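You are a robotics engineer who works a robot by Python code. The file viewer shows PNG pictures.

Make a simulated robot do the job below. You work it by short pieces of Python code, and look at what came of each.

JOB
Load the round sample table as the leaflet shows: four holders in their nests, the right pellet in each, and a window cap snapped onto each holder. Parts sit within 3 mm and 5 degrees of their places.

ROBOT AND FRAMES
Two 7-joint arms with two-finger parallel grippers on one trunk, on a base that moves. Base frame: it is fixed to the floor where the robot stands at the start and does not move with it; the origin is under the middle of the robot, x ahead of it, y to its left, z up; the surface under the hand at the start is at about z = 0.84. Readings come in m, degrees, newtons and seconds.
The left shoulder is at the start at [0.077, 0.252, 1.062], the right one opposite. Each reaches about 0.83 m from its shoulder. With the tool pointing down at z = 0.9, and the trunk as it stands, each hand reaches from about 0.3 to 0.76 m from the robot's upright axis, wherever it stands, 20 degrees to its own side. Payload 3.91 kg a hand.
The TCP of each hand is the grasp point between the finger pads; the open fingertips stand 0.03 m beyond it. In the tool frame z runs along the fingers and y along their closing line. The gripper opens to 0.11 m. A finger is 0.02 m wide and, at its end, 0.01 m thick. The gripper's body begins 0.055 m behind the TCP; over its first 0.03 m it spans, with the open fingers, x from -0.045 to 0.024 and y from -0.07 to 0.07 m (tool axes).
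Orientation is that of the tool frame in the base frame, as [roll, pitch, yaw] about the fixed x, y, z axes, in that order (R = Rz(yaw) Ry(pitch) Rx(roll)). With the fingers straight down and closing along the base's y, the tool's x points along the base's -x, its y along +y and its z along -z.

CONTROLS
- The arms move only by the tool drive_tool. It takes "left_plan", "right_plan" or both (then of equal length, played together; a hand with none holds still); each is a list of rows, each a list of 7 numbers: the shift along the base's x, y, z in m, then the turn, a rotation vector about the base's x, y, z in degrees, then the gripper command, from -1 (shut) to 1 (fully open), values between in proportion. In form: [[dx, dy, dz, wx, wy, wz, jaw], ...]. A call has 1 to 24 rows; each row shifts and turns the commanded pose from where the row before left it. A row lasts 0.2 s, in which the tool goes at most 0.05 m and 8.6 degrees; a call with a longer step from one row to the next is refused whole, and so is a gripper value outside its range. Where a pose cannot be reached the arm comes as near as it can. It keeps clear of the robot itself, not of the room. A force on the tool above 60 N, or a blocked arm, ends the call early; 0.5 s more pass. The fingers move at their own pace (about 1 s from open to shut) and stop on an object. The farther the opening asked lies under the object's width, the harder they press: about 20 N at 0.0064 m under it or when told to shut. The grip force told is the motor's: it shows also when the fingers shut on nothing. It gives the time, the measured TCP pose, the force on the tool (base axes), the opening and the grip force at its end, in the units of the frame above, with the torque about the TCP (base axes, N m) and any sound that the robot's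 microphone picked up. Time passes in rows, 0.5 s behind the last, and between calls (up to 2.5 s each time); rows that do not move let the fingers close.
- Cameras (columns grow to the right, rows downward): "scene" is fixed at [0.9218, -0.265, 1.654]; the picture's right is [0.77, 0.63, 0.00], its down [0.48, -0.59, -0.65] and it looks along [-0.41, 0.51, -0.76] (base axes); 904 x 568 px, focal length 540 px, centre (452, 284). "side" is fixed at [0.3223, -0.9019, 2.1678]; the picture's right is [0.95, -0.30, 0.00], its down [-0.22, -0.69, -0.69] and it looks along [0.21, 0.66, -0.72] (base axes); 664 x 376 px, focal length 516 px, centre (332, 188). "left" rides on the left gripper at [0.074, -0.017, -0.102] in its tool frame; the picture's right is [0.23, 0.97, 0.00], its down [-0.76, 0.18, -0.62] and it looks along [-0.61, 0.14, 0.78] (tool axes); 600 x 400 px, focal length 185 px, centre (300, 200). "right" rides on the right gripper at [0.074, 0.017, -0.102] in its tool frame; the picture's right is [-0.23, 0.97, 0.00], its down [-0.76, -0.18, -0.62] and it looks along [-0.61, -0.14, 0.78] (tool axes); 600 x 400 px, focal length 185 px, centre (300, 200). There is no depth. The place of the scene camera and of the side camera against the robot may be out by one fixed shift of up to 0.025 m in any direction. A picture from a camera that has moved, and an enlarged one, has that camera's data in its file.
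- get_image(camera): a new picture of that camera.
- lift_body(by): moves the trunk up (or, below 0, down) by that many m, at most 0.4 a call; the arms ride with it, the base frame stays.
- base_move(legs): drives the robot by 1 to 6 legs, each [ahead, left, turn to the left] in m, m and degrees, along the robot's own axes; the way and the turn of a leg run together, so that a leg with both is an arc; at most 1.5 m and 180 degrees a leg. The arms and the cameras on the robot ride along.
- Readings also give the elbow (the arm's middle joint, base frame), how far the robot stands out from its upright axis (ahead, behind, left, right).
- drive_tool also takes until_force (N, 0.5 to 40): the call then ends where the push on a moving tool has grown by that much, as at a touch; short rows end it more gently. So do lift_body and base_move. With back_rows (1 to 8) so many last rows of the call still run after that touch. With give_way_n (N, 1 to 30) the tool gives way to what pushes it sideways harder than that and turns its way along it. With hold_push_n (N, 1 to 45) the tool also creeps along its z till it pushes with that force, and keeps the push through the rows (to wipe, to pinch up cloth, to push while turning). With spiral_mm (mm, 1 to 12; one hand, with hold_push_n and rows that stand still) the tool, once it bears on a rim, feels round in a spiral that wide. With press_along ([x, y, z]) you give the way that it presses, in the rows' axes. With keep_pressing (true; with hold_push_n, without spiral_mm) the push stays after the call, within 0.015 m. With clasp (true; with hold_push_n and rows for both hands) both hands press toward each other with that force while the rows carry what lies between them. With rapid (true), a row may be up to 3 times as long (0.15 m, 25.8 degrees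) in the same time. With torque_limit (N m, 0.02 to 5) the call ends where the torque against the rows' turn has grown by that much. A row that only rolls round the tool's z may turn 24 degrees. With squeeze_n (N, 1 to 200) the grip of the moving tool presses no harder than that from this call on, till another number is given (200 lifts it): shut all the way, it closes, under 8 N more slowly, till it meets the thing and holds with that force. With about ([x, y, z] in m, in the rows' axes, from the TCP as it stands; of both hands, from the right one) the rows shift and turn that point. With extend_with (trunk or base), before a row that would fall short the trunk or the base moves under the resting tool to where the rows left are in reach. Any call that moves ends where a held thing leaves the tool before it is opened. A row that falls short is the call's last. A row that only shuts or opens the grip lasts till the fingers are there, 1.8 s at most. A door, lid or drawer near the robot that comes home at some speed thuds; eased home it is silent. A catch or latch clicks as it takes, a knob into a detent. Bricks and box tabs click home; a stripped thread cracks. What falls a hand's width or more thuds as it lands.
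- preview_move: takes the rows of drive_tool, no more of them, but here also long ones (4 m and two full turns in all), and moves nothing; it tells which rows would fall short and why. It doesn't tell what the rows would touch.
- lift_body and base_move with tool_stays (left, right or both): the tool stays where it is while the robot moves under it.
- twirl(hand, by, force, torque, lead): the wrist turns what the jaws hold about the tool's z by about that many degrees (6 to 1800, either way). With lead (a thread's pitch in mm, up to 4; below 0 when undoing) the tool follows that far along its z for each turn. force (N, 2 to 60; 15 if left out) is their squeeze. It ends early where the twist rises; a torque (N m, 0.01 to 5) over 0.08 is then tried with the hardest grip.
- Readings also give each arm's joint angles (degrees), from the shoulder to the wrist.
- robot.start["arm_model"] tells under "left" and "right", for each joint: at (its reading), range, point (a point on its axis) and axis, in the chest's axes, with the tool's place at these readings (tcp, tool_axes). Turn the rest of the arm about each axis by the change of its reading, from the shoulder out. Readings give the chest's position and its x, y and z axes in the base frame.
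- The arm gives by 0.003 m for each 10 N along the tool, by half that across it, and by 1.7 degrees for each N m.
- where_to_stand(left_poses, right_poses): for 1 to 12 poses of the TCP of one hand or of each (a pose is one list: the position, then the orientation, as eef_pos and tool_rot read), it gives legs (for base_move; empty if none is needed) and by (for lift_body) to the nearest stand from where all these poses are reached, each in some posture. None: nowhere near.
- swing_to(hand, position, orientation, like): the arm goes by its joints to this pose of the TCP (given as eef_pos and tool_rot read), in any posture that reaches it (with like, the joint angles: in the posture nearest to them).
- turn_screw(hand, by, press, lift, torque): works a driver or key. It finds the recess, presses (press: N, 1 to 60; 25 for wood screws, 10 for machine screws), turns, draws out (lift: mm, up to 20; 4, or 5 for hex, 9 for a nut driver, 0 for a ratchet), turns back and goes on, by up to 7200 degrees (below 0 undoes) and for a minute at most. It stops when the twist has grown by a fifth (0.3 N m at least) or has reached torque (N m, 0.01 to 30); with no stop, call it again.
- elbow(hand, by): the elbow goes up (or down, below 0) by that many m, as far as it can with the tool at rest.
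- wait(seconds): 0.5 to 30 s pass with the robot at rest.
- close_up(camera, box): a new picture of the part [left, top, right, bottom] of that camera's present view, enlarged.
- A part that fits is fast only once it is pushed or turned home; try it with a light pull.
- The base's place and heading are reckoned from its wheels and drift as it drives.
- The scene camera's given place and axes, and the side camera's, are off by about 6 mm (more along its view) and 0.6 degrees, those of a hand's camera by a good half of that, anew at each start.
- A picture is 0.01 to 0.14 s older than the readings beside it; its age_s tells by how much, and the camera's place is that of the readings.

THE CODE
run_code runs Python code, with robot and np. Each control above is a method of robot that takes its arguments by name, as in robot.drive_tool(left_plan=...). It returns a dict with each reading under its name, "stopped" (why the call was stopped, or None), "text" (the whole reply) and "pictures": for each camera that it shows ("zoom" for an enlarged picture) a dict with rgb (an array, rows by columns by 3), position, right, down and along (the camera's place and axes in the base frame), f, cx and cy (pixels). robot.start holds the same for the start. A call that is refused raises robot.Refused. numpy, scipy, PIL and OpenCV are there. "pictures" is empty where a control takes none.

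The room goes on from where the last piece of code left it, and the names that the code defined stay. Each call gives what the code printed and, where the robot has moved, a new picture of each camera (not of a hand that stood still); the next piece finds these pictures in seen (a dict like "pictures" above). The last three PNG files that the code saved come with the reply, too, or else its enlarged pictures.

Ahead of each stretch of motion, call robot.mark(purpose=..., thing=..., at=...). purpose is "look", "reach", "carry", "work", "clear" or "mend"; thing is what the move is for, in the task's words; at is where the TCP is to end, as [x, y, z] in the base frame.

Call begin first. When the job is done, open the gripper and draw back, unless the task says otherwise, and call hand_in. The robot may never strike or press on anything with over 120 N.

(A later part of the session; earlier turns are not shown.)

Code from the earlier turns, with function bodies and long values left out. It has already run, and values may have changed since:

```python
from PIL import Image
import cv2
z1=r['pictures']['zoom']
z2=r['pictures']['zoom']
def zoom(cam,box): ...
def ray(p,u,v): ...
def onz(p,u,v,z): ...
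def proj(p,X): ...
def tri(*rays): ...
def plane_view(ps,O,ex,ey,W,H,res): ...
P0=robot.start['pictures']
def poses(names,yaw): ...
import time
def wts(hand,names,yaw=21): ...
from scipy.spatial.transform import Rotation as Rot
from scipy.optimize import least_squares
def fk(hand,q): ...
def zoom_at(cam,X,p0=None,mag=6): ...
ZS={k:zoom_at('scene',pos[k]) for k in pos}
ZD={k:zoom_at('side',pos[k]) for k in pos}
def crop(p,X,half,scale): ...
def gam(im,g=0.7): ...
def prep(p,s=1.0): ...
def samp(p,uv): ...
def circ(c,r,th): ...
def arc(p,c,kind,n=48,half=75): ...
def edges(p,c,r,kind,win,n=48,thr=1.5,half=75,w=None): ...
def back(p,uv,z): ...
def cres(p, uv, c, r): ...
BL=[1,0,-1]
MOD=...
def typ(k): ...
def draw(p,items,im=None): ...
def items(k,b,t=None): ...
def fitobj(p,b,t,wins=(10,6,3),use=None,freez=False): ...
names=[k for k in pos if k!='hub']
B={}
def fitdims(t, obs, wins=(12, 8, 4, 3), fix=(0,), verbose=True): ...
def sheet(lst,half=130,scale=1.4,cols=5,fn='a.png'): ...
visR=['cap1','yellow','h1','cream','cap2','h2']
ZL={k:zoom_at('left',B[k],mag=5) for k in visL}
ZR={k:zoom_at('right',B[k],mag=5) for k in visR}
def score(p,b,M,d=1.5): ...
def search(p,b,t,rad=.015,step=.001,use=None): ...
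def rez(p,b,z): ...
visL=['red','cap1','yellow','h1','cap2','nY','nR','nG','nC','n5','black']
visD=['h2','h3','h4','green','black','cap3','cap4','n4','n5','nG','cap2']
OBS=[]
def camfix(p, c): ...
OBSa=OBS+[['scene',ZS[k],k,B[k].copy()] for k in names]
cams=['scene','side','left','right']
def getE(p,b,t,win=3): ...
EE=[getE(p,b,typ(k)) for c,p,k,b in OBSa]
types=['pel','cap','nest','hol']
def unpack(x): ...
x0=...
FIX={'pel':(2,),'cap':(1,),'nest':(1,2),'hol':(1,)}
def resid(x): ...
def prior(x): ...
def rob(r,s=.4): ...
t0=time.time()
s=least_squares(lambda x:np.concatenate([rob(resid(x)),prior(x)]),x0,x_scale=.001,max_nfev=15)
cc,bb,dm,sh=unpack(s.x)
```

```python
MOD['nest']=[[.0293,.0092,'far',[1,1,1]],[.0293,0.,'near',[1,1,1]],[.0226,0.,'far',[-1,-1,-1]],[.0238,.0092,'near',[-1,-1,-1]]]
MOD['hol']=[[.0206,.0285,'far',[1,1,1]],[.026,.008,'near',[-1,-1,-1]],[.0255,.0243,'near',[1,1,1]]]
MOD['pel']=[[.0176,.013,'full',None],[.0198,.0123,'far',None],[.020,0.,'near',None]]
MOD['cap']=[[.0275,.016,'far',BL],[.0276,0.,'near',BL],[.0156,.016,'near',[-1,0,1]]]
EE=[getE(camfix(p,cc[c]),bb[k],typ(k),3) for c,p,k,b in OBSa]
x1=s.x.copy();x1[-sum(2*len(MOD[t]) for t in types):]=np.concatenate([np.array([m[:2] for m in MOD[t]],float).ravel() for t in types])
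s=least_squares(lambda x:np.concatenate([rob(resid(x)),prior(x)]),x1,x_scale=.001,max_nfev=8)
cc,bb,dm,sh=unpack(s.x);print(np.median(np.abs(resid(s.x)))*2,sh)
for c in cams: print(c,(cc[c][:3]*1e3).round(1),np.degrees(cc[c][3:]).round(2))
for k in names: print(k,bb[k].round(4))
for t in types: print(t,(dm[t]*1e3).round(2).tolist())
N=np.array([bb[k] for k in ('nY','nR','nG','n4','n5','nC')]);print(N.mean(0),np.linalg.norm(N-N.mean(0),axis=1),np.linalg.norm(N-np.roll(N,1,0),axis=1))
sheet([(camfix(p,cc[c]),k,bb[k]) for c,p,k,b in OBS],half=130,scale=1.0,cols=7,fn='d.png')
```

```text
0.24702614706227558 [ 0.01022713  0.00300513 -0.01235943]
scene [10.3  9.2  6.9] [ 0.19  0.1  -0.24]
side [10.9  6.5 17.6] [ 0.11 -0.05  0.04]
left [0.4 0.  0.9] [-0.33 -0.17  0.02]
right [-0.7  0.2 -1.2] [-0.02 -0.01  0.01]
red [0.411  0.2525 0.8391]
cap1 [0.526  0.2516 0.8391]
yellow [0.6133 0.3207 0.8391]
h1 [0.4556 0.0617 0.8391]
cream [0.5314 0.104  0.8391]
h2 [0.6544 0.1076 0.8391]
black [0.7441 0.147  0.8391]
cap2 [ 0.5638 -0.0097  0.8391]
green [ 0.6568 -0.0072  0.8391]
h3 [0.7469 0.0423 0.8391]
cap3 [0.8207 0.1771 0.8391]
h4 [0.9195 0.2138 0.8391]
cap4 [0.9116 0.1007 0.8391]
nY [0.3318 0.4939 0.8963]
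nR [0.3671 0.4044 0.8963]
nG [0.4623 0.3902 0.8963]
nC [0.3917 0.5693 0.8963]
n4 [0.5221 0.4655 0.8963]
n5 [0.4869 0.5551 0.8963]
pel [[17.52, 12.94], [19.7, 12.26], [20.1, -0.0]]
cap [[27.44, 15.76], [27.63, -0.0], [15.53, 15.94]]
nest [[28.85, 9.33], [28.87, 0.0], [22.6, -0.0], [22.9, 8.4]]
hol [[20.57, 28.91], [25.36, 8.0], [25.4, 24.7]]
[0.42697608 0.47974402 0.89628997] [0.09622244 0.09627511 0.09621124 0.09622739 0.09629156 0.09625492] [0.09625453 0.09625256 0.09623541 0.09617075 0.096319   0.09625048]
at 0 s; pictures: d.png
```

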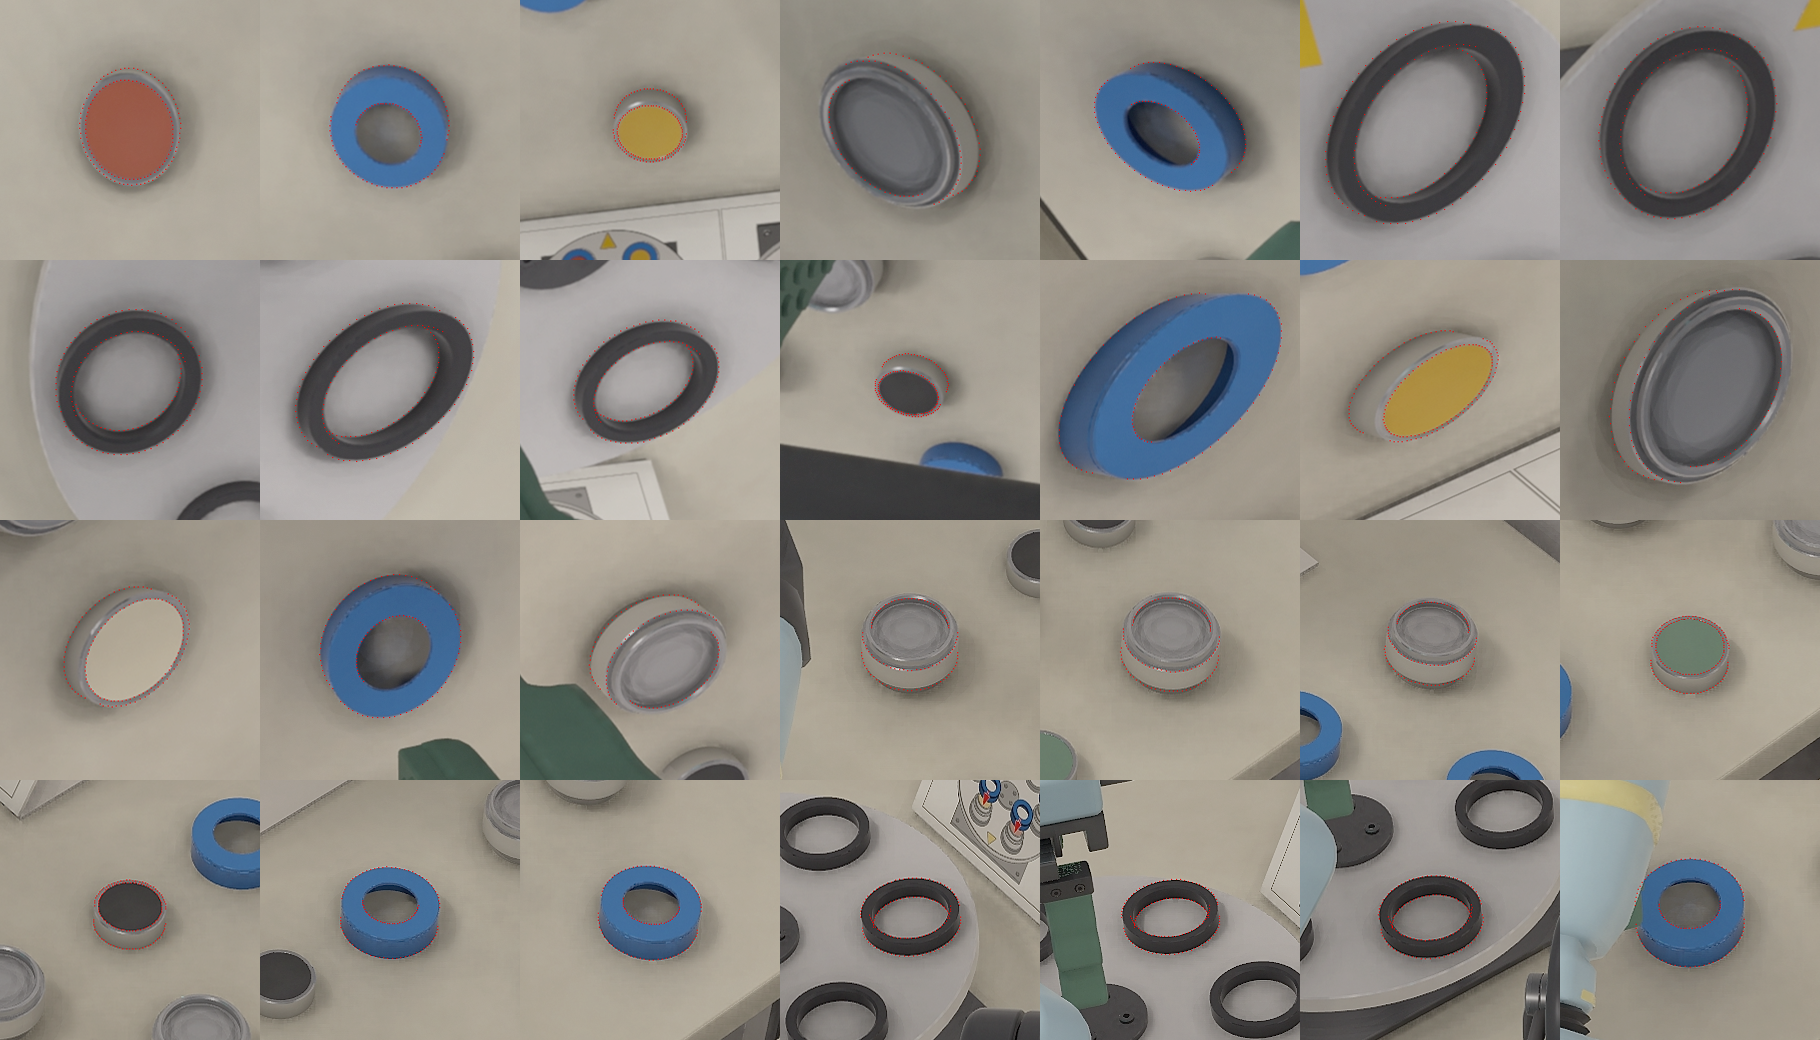

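```python
W={k:bb[k].copy() for k in names};CC={c:cc[c].copy() for c in cams}
for t in types:
    for m,d in zip(MOD[t],dm[t]): m[0],m[1]=float(d[0]),float(d[1])
al=np.radians(21.4);U=np.array([np.cos(al),np.sin(al),0]);V=np.array([-np.sin(al),np.cos(al),0])
def uv(u,v,z=0): return u*U+v*V+np.array([0,0,z])
for k in names: print(k,round(W[k]@U,3),round(W[k]@V,3),end=' | ')
print()
cs=[(265,18),(462,161),(369,354),(198,201)];cc_=[(598,19),(571,372),(285,540),(369,219)]
for a,b in zip(cs,cc_):
    X,e=tri(ray(camfix(z1,CC['side']),*a),ray(camfix(z2,CC['scene']),*b));print('leaflet',round(X@U,3),round(X@V,3),round(X[2],3),e[0])
for v in [(266,436),(475,76)]: X=onz(camfix(P0['scene'],CC['scene']),*v,0.839);print('edge',X@U,X@V)
def Rz(d): return Rot.from_euler('z',d,degrees=True).as_matrix()
def stand_from_sh(u,v,hd): return uv(u,v)-Rz(hd)@np.array([.077,-.252,0])
def prev(base,hd,path):
    cur=np.array(robot.start['right_eef_pos']);y0=0;rows=[]
    for X,yaw in path:
        Xr=Rz(-hd)@(X-base);y=yaw-hd
        rows.append([*(Xr-cur),0,0,y-y0,1]);cur=Xr;y0=y
    return robot.preview_move(right_plan=[[float(a) for a in r] for r in rows])['text']
def at(k,z): return np.array([W[k][0],W[k][1],z])
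for (u,v,hd) in [(.33,-.11,60),(.33,-.11,50),(.33,-.06,45)]:
    b=stand_from_sh(u,v,hd);print('F',u,v,hd,b.round(3),round(b@U,3),round(b@V,3))
    print(prev(b,hd,[(uv(.75,-.15,.98),21),(at('h4',.94),21),(at('h4',.878),21),(at('h4',.94),21),(uv(.62,-.1,.98),40),(at('nC',.99),70),(at('nC',.93),70),(at('nC',.99),70),(at('nY',.99),70),(at('nY',.93),70),(at('nR',.99),70),(at('nR',.93),70),(at('nG',.99),70),(uv(.62,-.1,.98),40),(at('cap4',.94),21),(at('cap4',.87),21),(at('h3',.878),21),(at('h2',.878),21)]))
```

```text
red 0.475 0.085 | cap1 0.582 0.042 | yellow 0.688 0.075 | h1 0.447 -0.109 | cream 0.533 -0.097 | h2 0.649 -0.139 | black 0.746 -0.135 | cap2 0.521 -0.215 | green 0.609 -0.246 | h3 0.711 -0.233 | cap3 0.829 -0.135 | h4 0.934 -0.136 | cap4 0.886 -0.239 | nY 0.489 0.339 | nR 0.489 0.243 | nG 0.573 0.195 | nC 0.572 0.387 | n4 0.656 0.243 | n5 0.656 0.339 | 
leaflet 0.896 0.388 1.102 0.0005481612324691223
leaflet 0.899 -0.036 1.102 0.00069308597442562
leaflet 0.747 -0.036 0.842 0.0008914677003459865
leaflet 0.745 0.378 0.843 0.0009250035864166663
edge 0.3787405710435669 -0.31154521107637717
edge 0.37358355966132645 0.8802455553568359
F 0.33 -0.11 60 [0.091 0.077 0.   ] 0.113 0.039
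every row is in reach
F 0.33 -0.11 50 [0.105 0.121 0.   ] 0.142 0.074
every row is in reach
F 0.33 -0.06 45 [0.097 0.188 0.   ] 0.159 0.14
every row is in reach
at 0 s; pictures: scene, side
```

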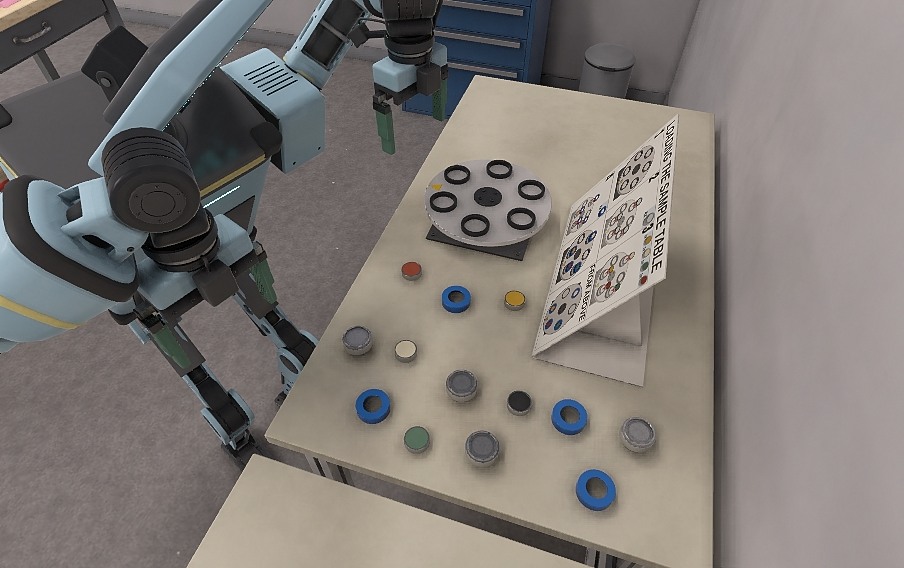

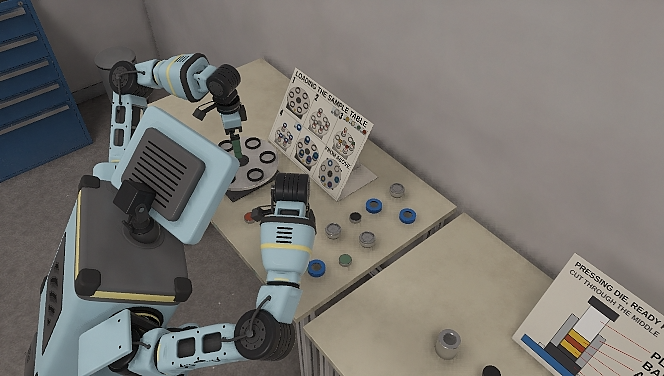

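```python
for (u,v,hd) in [(.17,-.04,55),(.16,-.02,55)]:
    b=stand_from_sh(u,v,hd);print('N',u,v,hd,b.round(3),round(b@U,3),round(b@V,3))
    for k in ('h1','red','cream','cap2','green','yellow','cap1'):
        print(k,prev(b,hd,[(at('nG',1.0),60),(at(k,.93),25),(at(k,.87),25),(at(k,.95),25),(at('nC',.99),60),(at('nC',.93),60),(at('nY',.99),60),(at('nY',.93),60),(at('nR',.99),60),(at('nR',.93),60)]))
b=stand_from_sh(.345,-.11,55);print(b,b@U,b@V)
print(prev(b,55,[(uv(.75,-.15,.98),21),(at('h4',.94),21),(at('h4',.878),21),(at('h4',.94),21),(uv(.62,-.1,.98),40),(at('nC',.99),60),(at('nC',.93),60),(at('nC',.99),60),(at('nY',.99),60),(at('nY',.93),60),(at('nR',.99),60),(at('nR',.93),60),(at('nG',.99),60),(uv(.62,-.1,.98),40),(at('cap4',.94),21),(at('cap4',.87),21),(at('h3',.878),21),(at('h2',.878),21)]))
# holder heights with the foot edge, from scene and side
hs=['h2','h3','h4']
HM=[[.02057,.0289,'far',[1,1,1]],[.02536,.008,'near',[-1,-1,-1]],[.0254,.0247,'near',[1,1,1]]]
ob=[(camfix(ZS[k],CC['scene']),k) for k in hs]+[(camfix(ZD[k],CC['side']),k) for k in hs]
E=[[edges(p,W[k]+[0,0,h],r,kind,3,w=w) for r,h,kind,w in HM] for p,k in ob]
Ef=[edges(p,W[k],.022,'near',4,w=[1,1,1],half=40) for p,k in ob[3:]]
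def f(x):
    o=[]
    for (p,k),e in zip(ob,E):
        j=hs.index(k)
        for i in range(3): o.append(cres(p,e[i],np.array([x[7+2*j],x[8+2*j],.8391+x[3+i]]),x[i]))
    for (p,k),e in zip(ob[3:],Ef):
        j=hs.index(k);o.append(cres(p,e,np.array([x[7+2*j],x[8+2*j],.8391]),x[6]))
    return np.concatenate(o)
s2=least_squares(f,np.concatenate([[m[0] for m in HM],[m[1] for m in HM],[.022],*[W[k][:2] for k in hs]]),loss='soft_l1',f_scale=.4,x_scale=.001);print((s2.x*1e3).round(2),np.median(abs(s2.fun)))
a=zoom('scene',[355,20,475,160]);Image.fromarray(gam(a['rgb'])).save('a.png')
a2=zoom('side',[180,55,280,175]);Image.fromarray(gam(a2['rgb'])).save('b.png')
a3=zoom('right',[150,120,470,290]);Image.fromarray(gam(a3['rgb'])).save('c.png')
```

```text
N 0.17 -0.04 55 [-0.078  0.106  0.   ] -0.034 0.127
h1 every row is in reach
red every row is in reach
cream every row is in reach
cap2 every row is in reach
green every row is in reach
yellow every row is in reach
cap1 every row is in reach
N 0.16 -0.02 55 [-0.094  0.121  0.   ] -0.044 0.147
h1 every row is in reach
red every row is in reach
cream every row is in reach
cap2 every row is in reach
green every row is in reach
yellow every row is in reach
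cap1 every row is in reach
[0.110759   0.10493291 0.        ] 0.14141039405599956 0.05728500336720758
every row is in reach
[ 20.55  25.98  25.38  29.17   9.76  24.85  21.82 654.43 107.52 746.95
  42.22 919.53 213.62] 0.21911070413568381
at 0 s; pictures: scene, side, a.png, b.png, c.png
```

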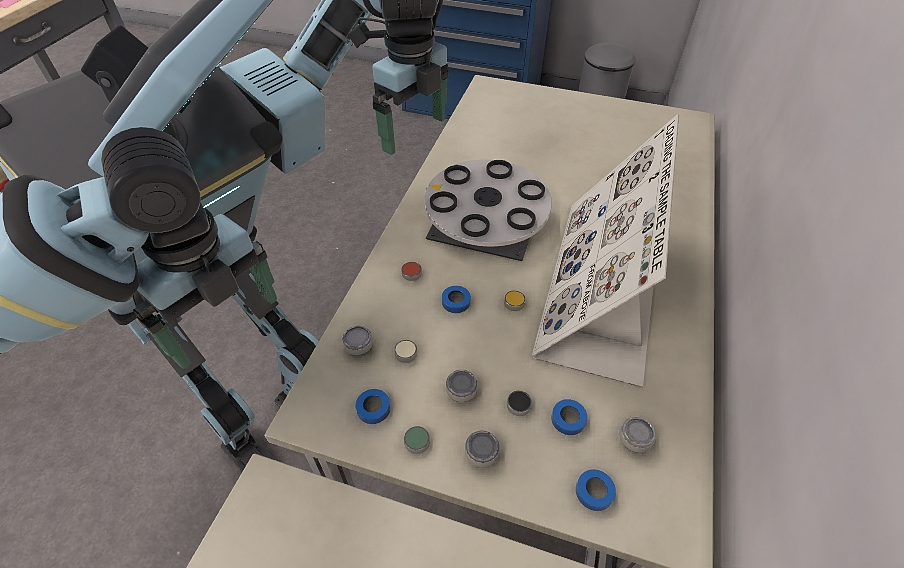

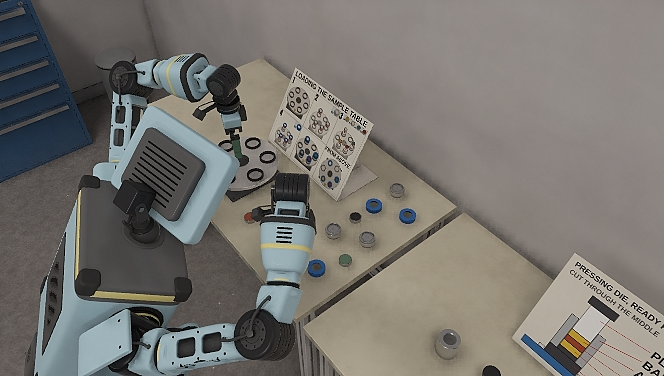

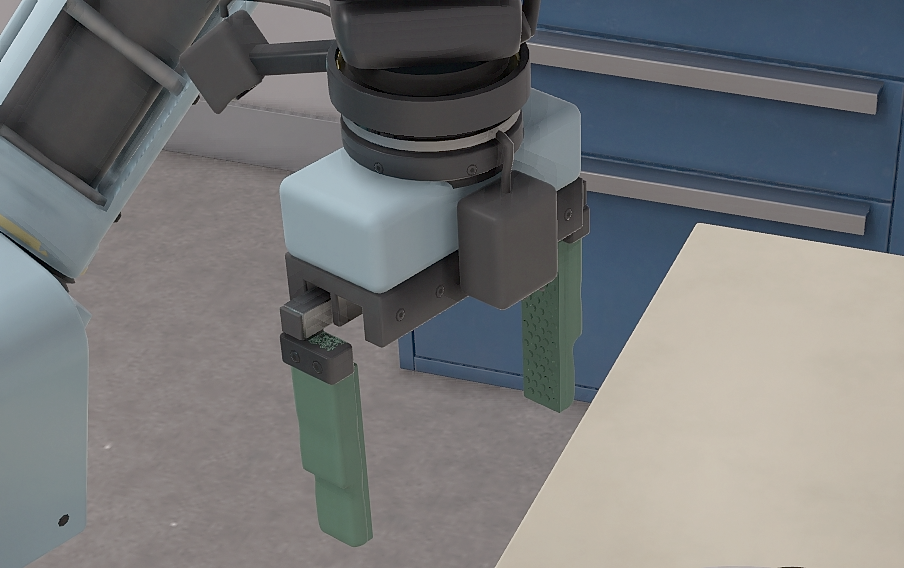

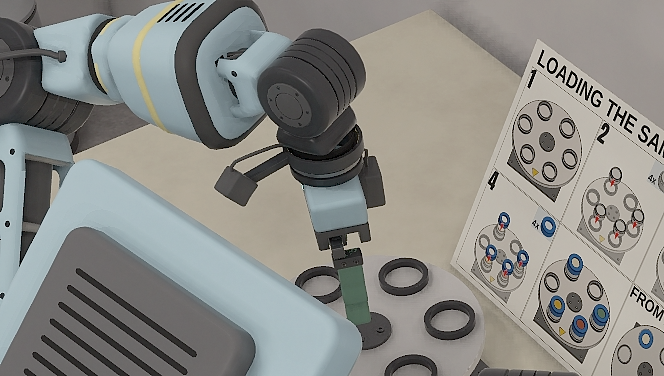

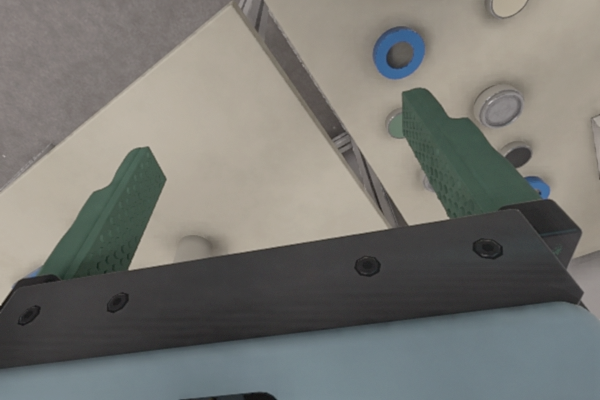

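```python
MOD['hol']=[[.02055,.0292,'far',[1,1,1]],[.026,.0098,'near',[-1,-1,-1]],[.0254,.0249,'near',[1,1,1]]]
def toolR(r,hand='right'): return Rot.from_euler('xyz',r[hand+'_tool_rot'],degrees=True).as_matrix()
def tips(r,hand,zt=.03):
    g=r[hand+'_finger_gap']/2
    return np.array([np.array(r[hand+'_eef_pos'])+toolR(r,hand)@np.array([x,y,zt]) for y in(-g,g) for x in(.01,-.01)])
def marks(p,X,sc=1):
    im=gam(p['rgb']).copy()
    for u,v in proj(p,X): cv2.circle(im,(int(u),int(v)),1,(255,0,0),-1)
    return im
T=tips(robot.start,'left');TR=tips(robot.start,'right')
ims=[]
for cam,X in (('scene',T[2:]),('scene',T[:2]),('side',T[:2]),('right',TR[:2]),('right',TR[2:]),('left',T[2:])):
    p=camfix(zoom_at(cam,X.mean(0)),CC[cam])
    ims.append(crop({**p,'rgb':marks(p,X)},X.mean(0),100,2.5))
Image.fromarray(np.vstack([np.hstack(ims[:3]),np.hstack(ims[3:])])).save('a.png')
```

```text
at 0 s; pictures: a.png
```

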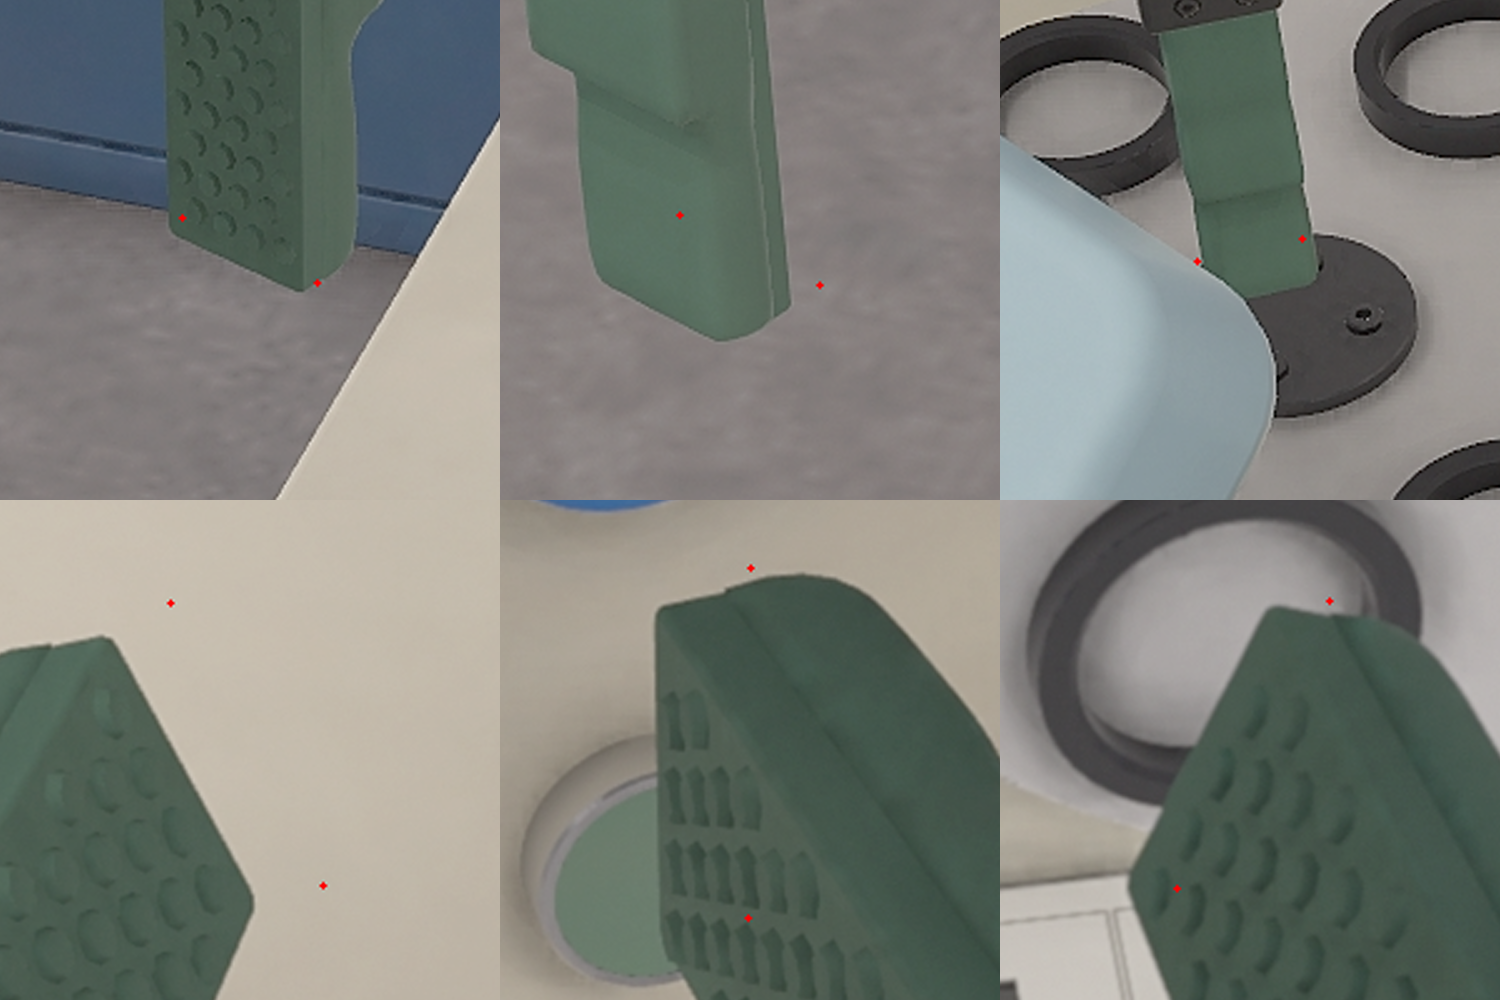

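```python
def legs_to(r,b,hd):
    x,y,h=r['robot x, y, heading'];d=Rz(-h)@(np.array([b[0]-x,b[1]-y,0]));th=hd-h
    k=np.sinc(np.radians(th)/2/np.pi);e=Rz(-th/2)@d/k
    return [[float(e[0]),float(e[1]),float(th)]]
bF=stand_from_sh(.345,-.11,55);bN=stand_from_sh(.17,-.04,55)
L=legs_to(robot.start,bF,55);print(L)
robot.mark(purpose='reach',thing='holder',at=[float(v) for v in at('h2',.88)])
R=robot.base_move(legs=L);print(R['text'])
```

```text
[[0.14839622804512542, 0.04557257977645352, 54.7]]
t: 3.0
left_eef_pos: [0.0943, 0.6063, 1.1711]
left_tool_rot: [180.0, 0.1, -123.9]
left_wrist_force: [0.9, -0.6, 0.4]
left_moment: [0.01, -0.01, 0.0]
left_finger_gap: 0.1101
left_grip_force: 0.0
left_joint angles: [17.1, 135.1, 44.8, 102.9, 137.6, -97.7, 40.5]
left_elbow: [-0.1941, 0.5034, 1.2998]
right_eef_pos: [0.4846, 0.4369, 1.1526]
right_tool_rot: [180.0, 0.2, -123.8]
right_wrist_force: [0.8, 0.1, 0.1]
right_moment: [0.02, 0.0, -0.02]
right_finger_gap: 0.1102
right_grip_force: 0.0
right_joint angles: [147.5, 25.9, -76.0, 85.9, -67.0, 115.2, -111.9]
right_elbow: [0.6125, 0.1977, 1.2018]
trunk travel left (down, up): [-0.325, 0.189]
robot x, y, heading: [0.1037, 0.1088, 56.0]
stands out: [0.531, 0.312, 0.553, 0.445]
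chest position: [0.1417, 0.1559, 1.0728]
chest axes: [[0.4713, 0.7025, -0.5333], [-0.8303, 0.5573, 0.0002], [0.2973, 0.4427, 0.8459]]
at 3 s; pictures: scene, right, left, side
```

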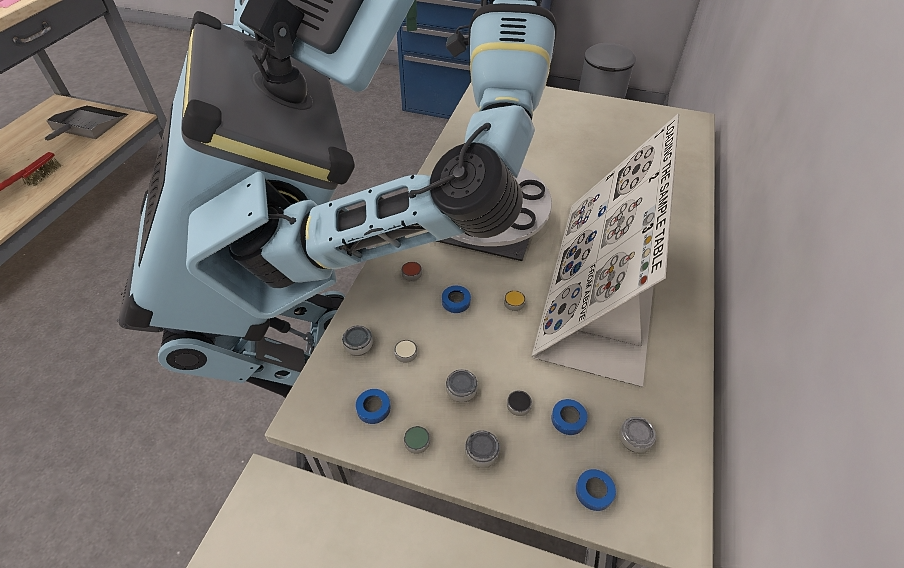

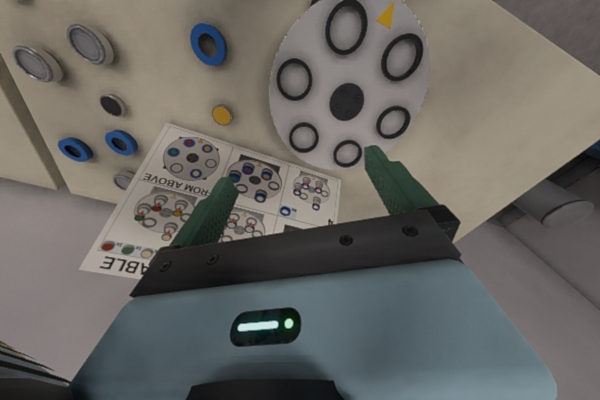

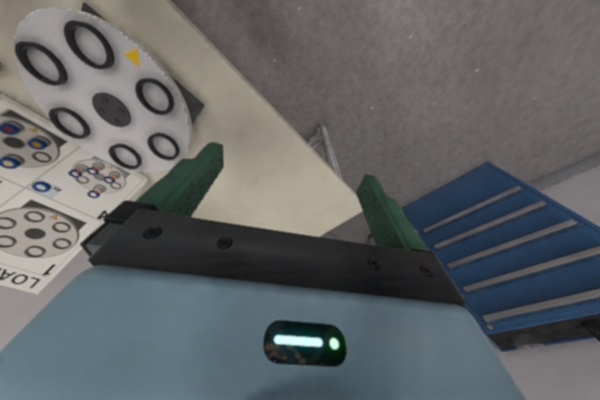

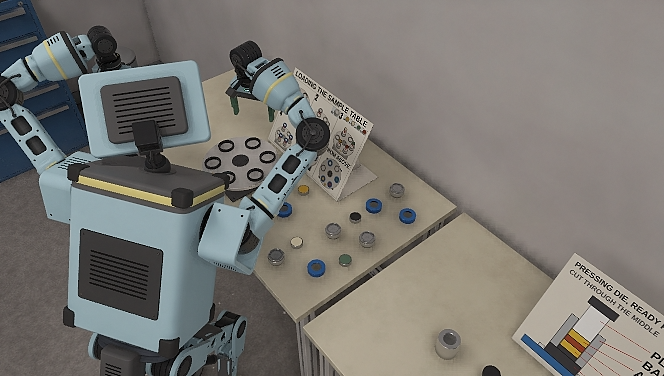

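```python
def camT(p):
    A=np.array([p['right'],p['down'],p['along']],float).T;Uu,_,Vt=np.linalg.svd(A)
    T=np.eye(4);T[:3,:3]=Uu@Vt;T[:3,3]=p['position'];return T
def withT(p,T):
    prep(p);q=dict(p);q['position']=T[:3,3];q['right'],q['down'],q['along']=T[:3,:3].T;return q
def se3(c):
    T=np.eye(4);T[:3,:3]=Rot.from_rotvec(c[3:]).as_matrix();T[:3,3]=c[:3];return T
def unse3(T): return np.concatenate([T[:3,3],Rot.from_matrix(T[:3,:3]).as_rotvec()])
inv=np.linalg.inv
def tp(T,X): return np.asarray(X)@T[:3,:3].T+T[:3,3]
def toolT(r,hand='right'):
    T=np.eye(4);T[:3,:3]=toolR(r,hand);T[:3,3]=r[hand+'_eef_pos'];return T
# nominal camera in the tool frame
XN=np.eye(4);XN[:3,:3]=camT(dict(right=[-0.228,0.9737,0],down=[-.7606,-.1781,-.6243],along=[-.6079,-.1423,.7812],position=[0,0,0]))[:3,:3];XN[:3,3]=[.0742,.0174,-.102]
for rr in (robot.start,R): print((inv(toolT(rr))@camT(rr['pictures']['right'])).round(4))
HE=np.array([.004,-.0015,0,0,0,0])   # mount correction, camera axes
TS=np.eye(4)                         # model frame -> base frame at this stand
def hidden(o,X,gap,held=None):
    boxes=[([-.012,gap/2-.002,-.06],[.012,gap/2+.018,.032]),([-.012,-gap/2-.018,-.06],[.012,-gap/2+.002,.032]),([-.047,-.08,-.085],[.026,.08,-.052])]
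    if held: boxes.append(held)
    d=X-o;h=np.zeros(len(X),bool)
    for lo,hi in boxes:
        with np.errstate(all='ignore'):
            t1=(np.array(lo)-o)/d;t2=(np.array(hi)-o)/d
        tn=np.minimum(t1,t2).max(1);tf=np.maximum(t1,t2).min(1)
        h|=(tn<tf)&(tf>0)&(tn<1)
    return h
STATE={k:typ(k) for k in names}   # what is seen at each place
def zoom_obj(cam,p0,b,rad=.036,hh=.03):
    th=np.linspace(0,2*np.pi,16);X=np.vstack([circ(b,rad,th),circ(b+[0,0,hh],rad,th)])
    if ((X-p0['position'])@p0['along']).min()<.03: return None
    q=proj(p0,X);h,w=p0['rgb'].shape[:2];c=proj(p0,b)
    if not(5<c[0]<w-5 and 5<c[1]<h-5): return None
    lo=np.maximum(q.min(0)-4,0);hi=np.minimum(q.max(0)+4,[w,h]);c=(lo+hi)/2
    bw=min(max(hi[0]-lo[0],(hi[1]-lo[1])*w/h,w/6),w);bh=bw*h/w
    l=min(max(c[0]-bw/2,0),w-bw);t=min(max(c[1]-bh/2,0),h-bh)
    return zoom(cam,[float(l),float(t),float(l+bw),float(t+bh)])
def view(r,keys=None,held=None,maxd=.62):
    p0=robot.get_image(camera='right')['pictures']['right']
    Tc=camT(p0);T=inv(TS)@Tc@se3(HE);q0=withT(p0,T);v=dict(Tc=Tc,T=T,gap=r['right_finger_gap'],held=held,Z={},p0=p0,TS=TS.copy(),tool=toolT(r))
    Tt=XN@se3(HE)@inv(T)
    for k in (keys or STATE):
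        if STATE.get(k) is None: continue
        b=W[k]
        if np.linalg.norm(b-T[:3,3])>maxd: continue
        if hidden(tp(Tt,T[:3,3]),tp(Tt,circ(b+[0,0,.01],.024,np.linspace(0,6.28,12))),v['gap'],held).mean()>.7: continue
        z=zoom_obj('right',q0,b)
        if z is not None: v['Z'][k]=(z,b.copy(),STATE[k])
    return v
def vedges(v,T,win,keys=None):
    out=[];Tt=XN@se3(HE)@inv(T);o=tp(Tt,T[:3,3])
    for k,(z,b,t) in v['Z'].items():
        if keys and k not in keys: continue
        q=withT(z,T)
        for r,h,kind,w in MOD[t]:
            c=b+[0,0,h];off=np.linalg.norm(c[:2]-T[:2,3])
            half=75 if off>2.5*r else 50
            if kind!='full' and off<1.3*r: continue
            e=edges(q,c,r,kind,win,n=40,w=w,half=half,thr=2.)
            if len(e): e=e[~hidden(o,tp(Tt,back(q,e,c[2])),v['gap'],v['held'])]
            if len(e)>3: out.append((k,z,e,c,r))
    return out
def pnp(v,wins=(25,14,8,4,3),verbose=True):
    T=v['T']
    for win in wins:
        E=vedges(v,T,win)
        def f(x):
            Tx=T@se3(x)
            return np.concatenate([rob(cres(withT(z,Tx),e,c,r),max(.5,win/6)) for k,z,e,c,r in E]+[x[:3]/.005,x[3:]/.01])
        s=least_squares(f,np.zeros(6),x_scale=[.001]*3+[.003]*3,max_nfev=15);T=T@se3(s.x)
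    v['T']=T;v['E']=E
    if verbose:
        d={}
        for k,z,e,c,r in E: d.setdefault(k,[]).extend(np.abs(cres(withT(z,T),e,c,r)))
        print('pnp',{k:(len(a),round(float(np.median(a)),1)) for k,a in d.items()})
    return T
def showv(v,fn='a.png',cols=4,sz=(450,300)):
    ims=[cv2.resize(draw(withT(z,v['T']),items(k,b,t)),sz,interpolation=cv2.INTER_AREA) if sz!=(600,400) else draw(withT(z,v['T']),items(k,b,t)) for k,(z,b,t) in v['Z'].items()]
    ims+=[ims[0]*0]*(-len(ims)%cols)
    Image.fromarray(np.vstack([np.hstack(ims[i:i+cols]) for i in range(0,len(ims),cols)])).save(fn)
def fmt(T): x=unse3(T);return str((x[:3]*1e3).round(1))+' mm '+str(np.degrees(x[3:]).round(2))+' deg'
v1=view(R,maxd=.7);print(list(v1['Z']))
pnp(v1);TS1=v1['Tc']@se3(HE)@inv(v1['T']);print(fmt(TS1),(tp(TS1,W['nG'])-W['nG'])*1e3)
showv(v1)
```

```text
[[-2.280e-01 -7.607e-01 -6.078e-01  7.340e-02]
 [ 9.737e-01 -1.780e-01 -1.425e-01  1.700e-02]
 [ 2.000e-04 -6.243e-01  7.812e-01 -1.019e-01]
 [ 0.000e+00  0.000e+00  0.000e+00  1.000e+00]]
Traceback (most recent call last):
  File "code18", line 16, in <module>
    for rr in (robot.start,R): print((inv(toolT(rr))@camT(rr['pictures']['right'])).round(4))
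                                                          ~~~~~~~~~~~~~~^^^^^^^^^
KeyError: 'right'
at 3 s; pictures: none, as the robot has not moved
```

```python
print(R['pictures'].keys(),(inv(toolT(R))@camT(seen['right'])).round(4))
g=robot.get_image(camera='right');print(g.keys(),g['text'])
XN=np.eye(4);XN[:3,:3]=camT(dict(right=[-0.228,0.9737,0],down=[-.7607,-.1780,-.6243],along=[-.6078,-.1425,.7812],position=[0,0,0]))[:3,:3];XN[:3,3]=[.0738,.0172,-.102]
HE=np.array([.004,-.0015,0,0,0,0])   # mount correction, camera axes
TS=np.eye(4)                         # model frame -> base frame at this stand
def hidden(o,X,gap,held=None):
    boxes=[([-.012,gap/2-.002,-.06],[.012,gap/2+.018,.032]),([-.012,-gap/2-.018,-.06],[.012,-gap/2+.002,.032]),([-.047,-.08,-.085],[.026,.08,-.052])]
    if held: boxes.append(held)
    d=X-o;h=np.zeros(len(X),bool)
    for lo,hi in boxes:
        with np.errstate(all='ignore'):
            t1=(np.array(lo)-o)/d;t2=(np.array(hi)-o)/d
        tn=np.minimum(t1,t2).max(1);tf=np.maximum(t1,t2).min(1)
        h|=(tn<tf)&(tf>0)&(tn<1)
    return h
STATE={k:typ(k) for k in names}   # what is seen at each place
def zoom_obj(cam,p0,b,rad=.036,hh=.03):
    th=np.linspace(0,2*np.pi,16);X=np.vstack([circ(b,rad,th),circ(b+[0,0,hh],rad,th)])
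    if ((X-p0['position'])@p0['along']).min()<.03: return None
    q=proj(p0,X);h,w=p0['rgb'].shape[:2];c=proj(p0,b)
    if not(5<c[0]<w-5 and 5<c[1]<h-5): return None
    lo=np.maximum(q.min(0)-4,0);hi=np.minimum(q.max(0)+4,[w,h]);c=(lo+hi)/2
    bw=min(max(hi[0]-lo[0],(hi[1]-lo[1])*w/h,w/6),w);bh=bw*h/w
    l=min(max(c[0]-bw/2,0),w-bw);t=min(max(c[1]-bh/2,0),h-bh)
    return zoom(cam,[float(l),float(t),float(l+bw),float(t+bh)])
def view(r,keys=None,held=None,maxd=.62):
    p0=robot.get_image(camera='right')['pictures']['right']
    Tc=camT(p0);T=inv(TS)@Tc@se3(HE);q0=withT(p0,T);v=dict(Tc=Tc,T=T,gap=r['right_finger_gap'],held=held,Z={},p0=p0,TS=TS.copy(),tool=toolT(r))
    Tt=XN@se3(HE)@inv(T)
    for k in (keys or STATE):
        if STATE.get(k) is None: continue
        b=W[k]
        if np.linalg.norm(b-T[:3,3])>maxd: continue
        if hidden(tp(Tt,T[:3,3]),tp(Tt,circ(b+[0,0,.01],.024,np.linspace(0,6.28,12))),v['gap'],held).mean()>.7: continue
        z=zoom_obj('right',q0,b)
        if z is not None: v['Z'][k]=(z,b.copy(),STATE[k])
    return v
def vedges(v,T,win,keys=None):
    out=[];Tt=XN@se3(HE)@inv(T);o=tp(Tt,T[:3,3])
    for k,(z,b,t) in v['Z'].items():
        if keys and k not in keys: continue
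        q=withT(z,T)
        for r,h,kind,w in MOD[t]:
            c=b+[0,0,h];off=np.linalg.norm(c[:2]-T[:2,3])
            half=75 if off>2.5*r else 50
            if kind!='full' and off<1.3*r: continue
            e=edges(q,c,r,kind,win,n=40,w=w,half=half,thr=2.)
            if len(e): e=e[~hidden(o,tp(Tt,back(q,e,c[2])),v['gap'],v['held'])]
            if len(e)>3: out.append((k,z,e,c,r))
    return out
def pnp(v,wins=(25,14,8,4,3),verbose=True):
    T=v['T']
    for win in wins:
        E=vedges(v,T,win)
        def f(x):
            Tx=T@se3(x)
            return np.concatenate([rob(cres(withT(z,Tx),e,c,r),max(.5,win/6)) for k,z,e,c,r in E]+[x[:3]/.005,x[3:]/.01])
        s=least_squares(f,np.zeros(6),x_scale=[.001]*3+[.003]*3,max_nfev=15);T=T@se3(s.x)
    v['T']=T;v['E']=E
    if verbose:
        d={}
        for k,z,e,c,r in E: d.setdefault(k,[]).extend(np.abs(cres(withT(z,T),e,c,r)))
        print('pnp',{k:(len(a),round(float(np.median(a)),1)) for k,a in d.items()})
    return T
def showv(v,fn='a.png',cols=4,sz=(450,300)):
    ims=[cv2.resize(draw(withT(z,v['T']),items(k,b,t)),sz,interpolation=cv2.INTER_AREA) if sz!=(600,400) else draw(withT(z,v['T']),items(k,b,t)) for k,(z,b,t) in v['Z'].items()]
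    ims+=[ims[0]*0]*(-len(ims)%cols)
    Image.fromarray(np.vstack([np.hstack(ims[i:i+cols]) for i in range(0,len(ims),cols)])).save(fn)
def fmt(T): x=unse3(T);return str((x[:3]*1e3).round(1))+' mm '+str(np.degrees(x[3:]).round(2))+' deg'
v1=view(R,maxd=.7);print(list(v1['Z']))
pnp(v1);TS1=v1['Tc']@se3(HE)@inv(v1['T']);print(fmt(TS1),(tp(TS1,W['nG'])-W['nG'])*1e3)
showv(v1)
```

```text
dict_keys([]) [[-2.281e-01 -7.637e-01 -6.040e-01  7.480e-02]
 [ 9.736e-01 -1.787e-01 -1.417e-01  1.710e-02]
 [ 3.000e-04 -6.204e-01  7.843e-01 -1.028e-01]
 [ 0.000e+00  0.000e+00  0.000e+00  1.000e+00]]
dict_keys(['stopped', 'text', 'taken', 'pictures']) taken
['cap1', 'yellow', 'h2', 'black', 'h3', 'cap3', 'h4', 'nY', 'nR', 'nG', 'nC', 'n4', 'n5']
pnp {'cap1': (4, 1.2), 'yellow': (24, 1.3), 'h2': (5, 2.4), 'black': (5, 1.9), 'h3': (6, 1.2), 'cap3': (4, 0.9), 'h4': (7, 1.5), 'nY': (22, 1.5), 'nR': (18, 1.7), 'nG': (25, 1.4), 'nC': (33, 1.4), 'n4': (37, 1.3), 'n5': (42, 1.7)}
[ -2.4 -19.6  10.2] mm [-1.72  0.09  0.28] deg [-2.95182304  9.34603484 -2.64411453]
at 3 s; pictures: a.png
```

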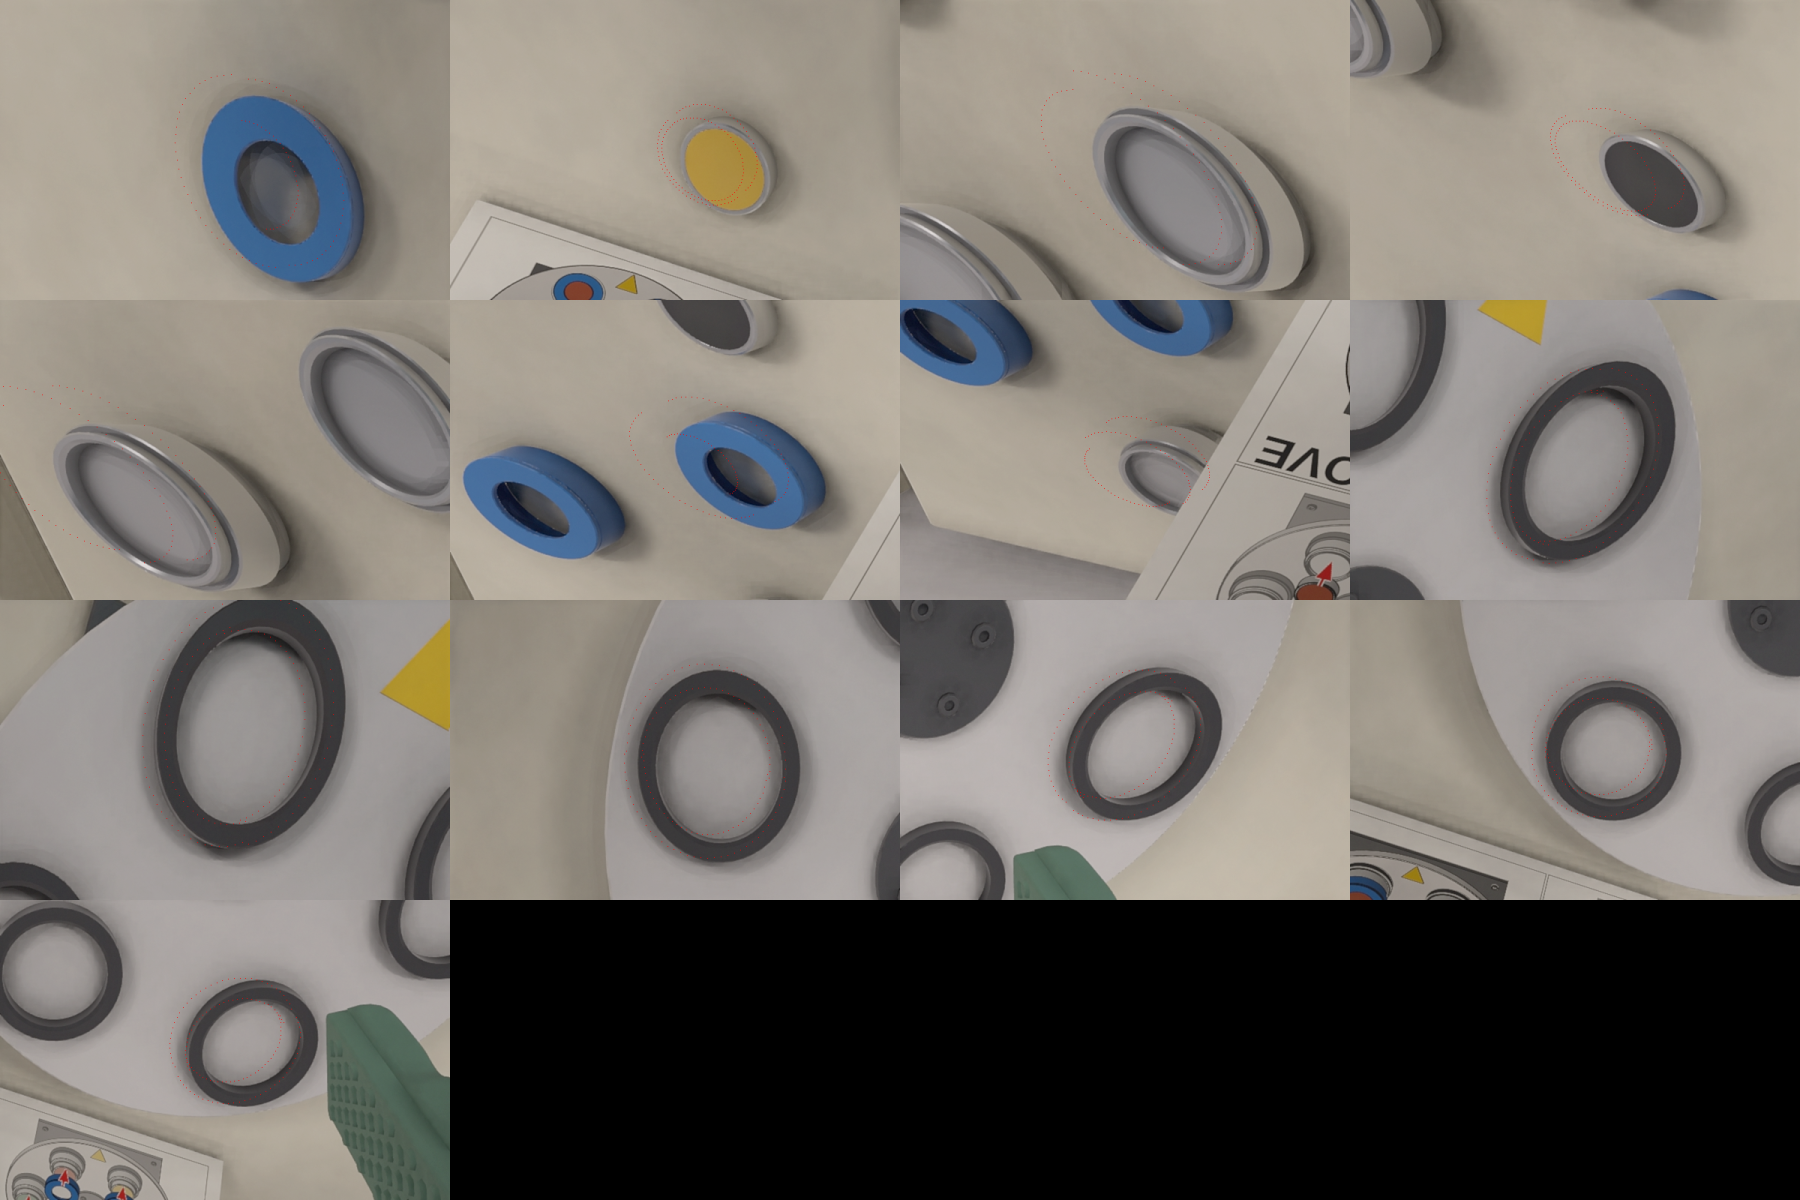

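```python
def search2(p,b,t,rad,step,mask=None):
    g=np.arange(-rad,rad+1e-9,step);O=np.stack([*np.meshgrid(g,g),np.zeros((len(g),len(g)))],-1).reshape(-1,3)
    pxmm=np.linalg.norm(proj(p,b+np.array(p['right'])*.001)-proj(p,b));d=max(1.5,pxmm*step*700)
    G0=prep(p);H,Wd=G0.shape[:2];tot=np.zeros(len(O))
    def S(q): return G0[np.clip(q[...,1].astype(int),0,H-1),np.clip(q[...,0].astype(int),0,Wd-1)]
    for r,h,kind,w in MOD[t]:
        c=b+[0,0,h];th=arc(p,c,kind,32);X=circ(c,r,th);uv_=proj(p,X);tt=proj(p,circ(c,r,th+1e-3))-uv_
        nr=np.stack([tt[:,1],-tt[:,0]],-1);nr/=np.linalg.norm(nr,axis=1)[:,None]
        nr*=np.sign(((uv_-proj(p,c))*nr).sum(1))[:,None]
        if mask is not None: m=~mask(X);X=X[m];nr=nr[m]
        if not len(X): continue
        Q=proj(p,X[None]+O[:,None]);D=S(Q+d*nr)-S(Q-d*nr)
        G=np.linalg.norm(D,axis=-1) if w is None else D@np.array(w,float)/np.linalg.norm(w)
        tot+=np.sqrt(np.clip(G,0,60)).sum(1)
    return b+O[tot.argmax()]
def coarse(v,rad=.02,step=.001,verbose=True):
    T=v['T'];obs=[];Tt=XN@se3(HE)@inv(T);o=tp(Tt,T[:3,3])
    mask=lambda X:hidden(o,tp(Tt,X),v['gap'],v['held'])
    for k,(z,b,t) in v['Z'].items():
        q=withT(z,T);obs.append((b,search2(q,b,t,rad,step,mask)))
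    if verbose: print({k:((o_[1]-o_[0])[:2]*1e3).round().tolist() for k,o_ in zip(v['Z'],obs)})
    A=np.array([a for a,b in obs]);Bq=np.array([b for a,b in obs]);p=withT(v['p0'],T);u0=proj(p,Bq)
    f=lambda x:np.concatenate([rob((proj(withT(p,T@se3(x)),A)-u0).ravel(),.5)*2,x[:3]/.015,x[3:]/.015])
    s=least_squares(f,np.zeros(6),x_scale=.001);v['T']=T@se3(s.x)
v1['T']=v1['Tc']@se3(HE)
coarse(v1,.03);pnp(v1,(8,4,3));TS1=v1['Tc']@se3(HE)@inv(v1['T']);print(fmt(TS1),(tp(TS1,W['nG'])-W['nG'])*1e3)
showv(v1)
```

```text
{'cap1': [-3.0, 17.0], 'yellow': [-6.0, 18.0], 'h2': [-1.0, 21.0], 'black': [-4.0, 23.0], 'h3': [-1.0, 24.0], 'cap3': [-5.0, 25.0], 'h4': [-8.0, 27.0], 'nY': [-6.0, 10.0], 'nR': [-5.0, 11.0], 'nG': [-5.0, 14.0], 'nC': [-9.0, 10.0], 'n4': [-8.0, 14.0], 'n5': [-9.0, 12.0]}
pnp {'cap1': (58, 0.2), 'yellow': (62, 0.3), 'h2': (60, 0.3), 'black': (60, 0.5), 'h3': (60, 0.4), 'cap3': (60, 0.2), 'h4': (38, 0.3), 'nY': (72, 0.4), 'nR': (67, 0.7), 'nG': (64, 0.4), 'nC': (72, 0.2), 'n4': (78, 0.4), 'n5': (73, 0.3)}
[ 0.8  2.9 -2. ] mm [-0.05  0.19  1.29] deg [-5.15185045 14.10957284 -3.95820481]
at 3 s; pictures: a.png
```

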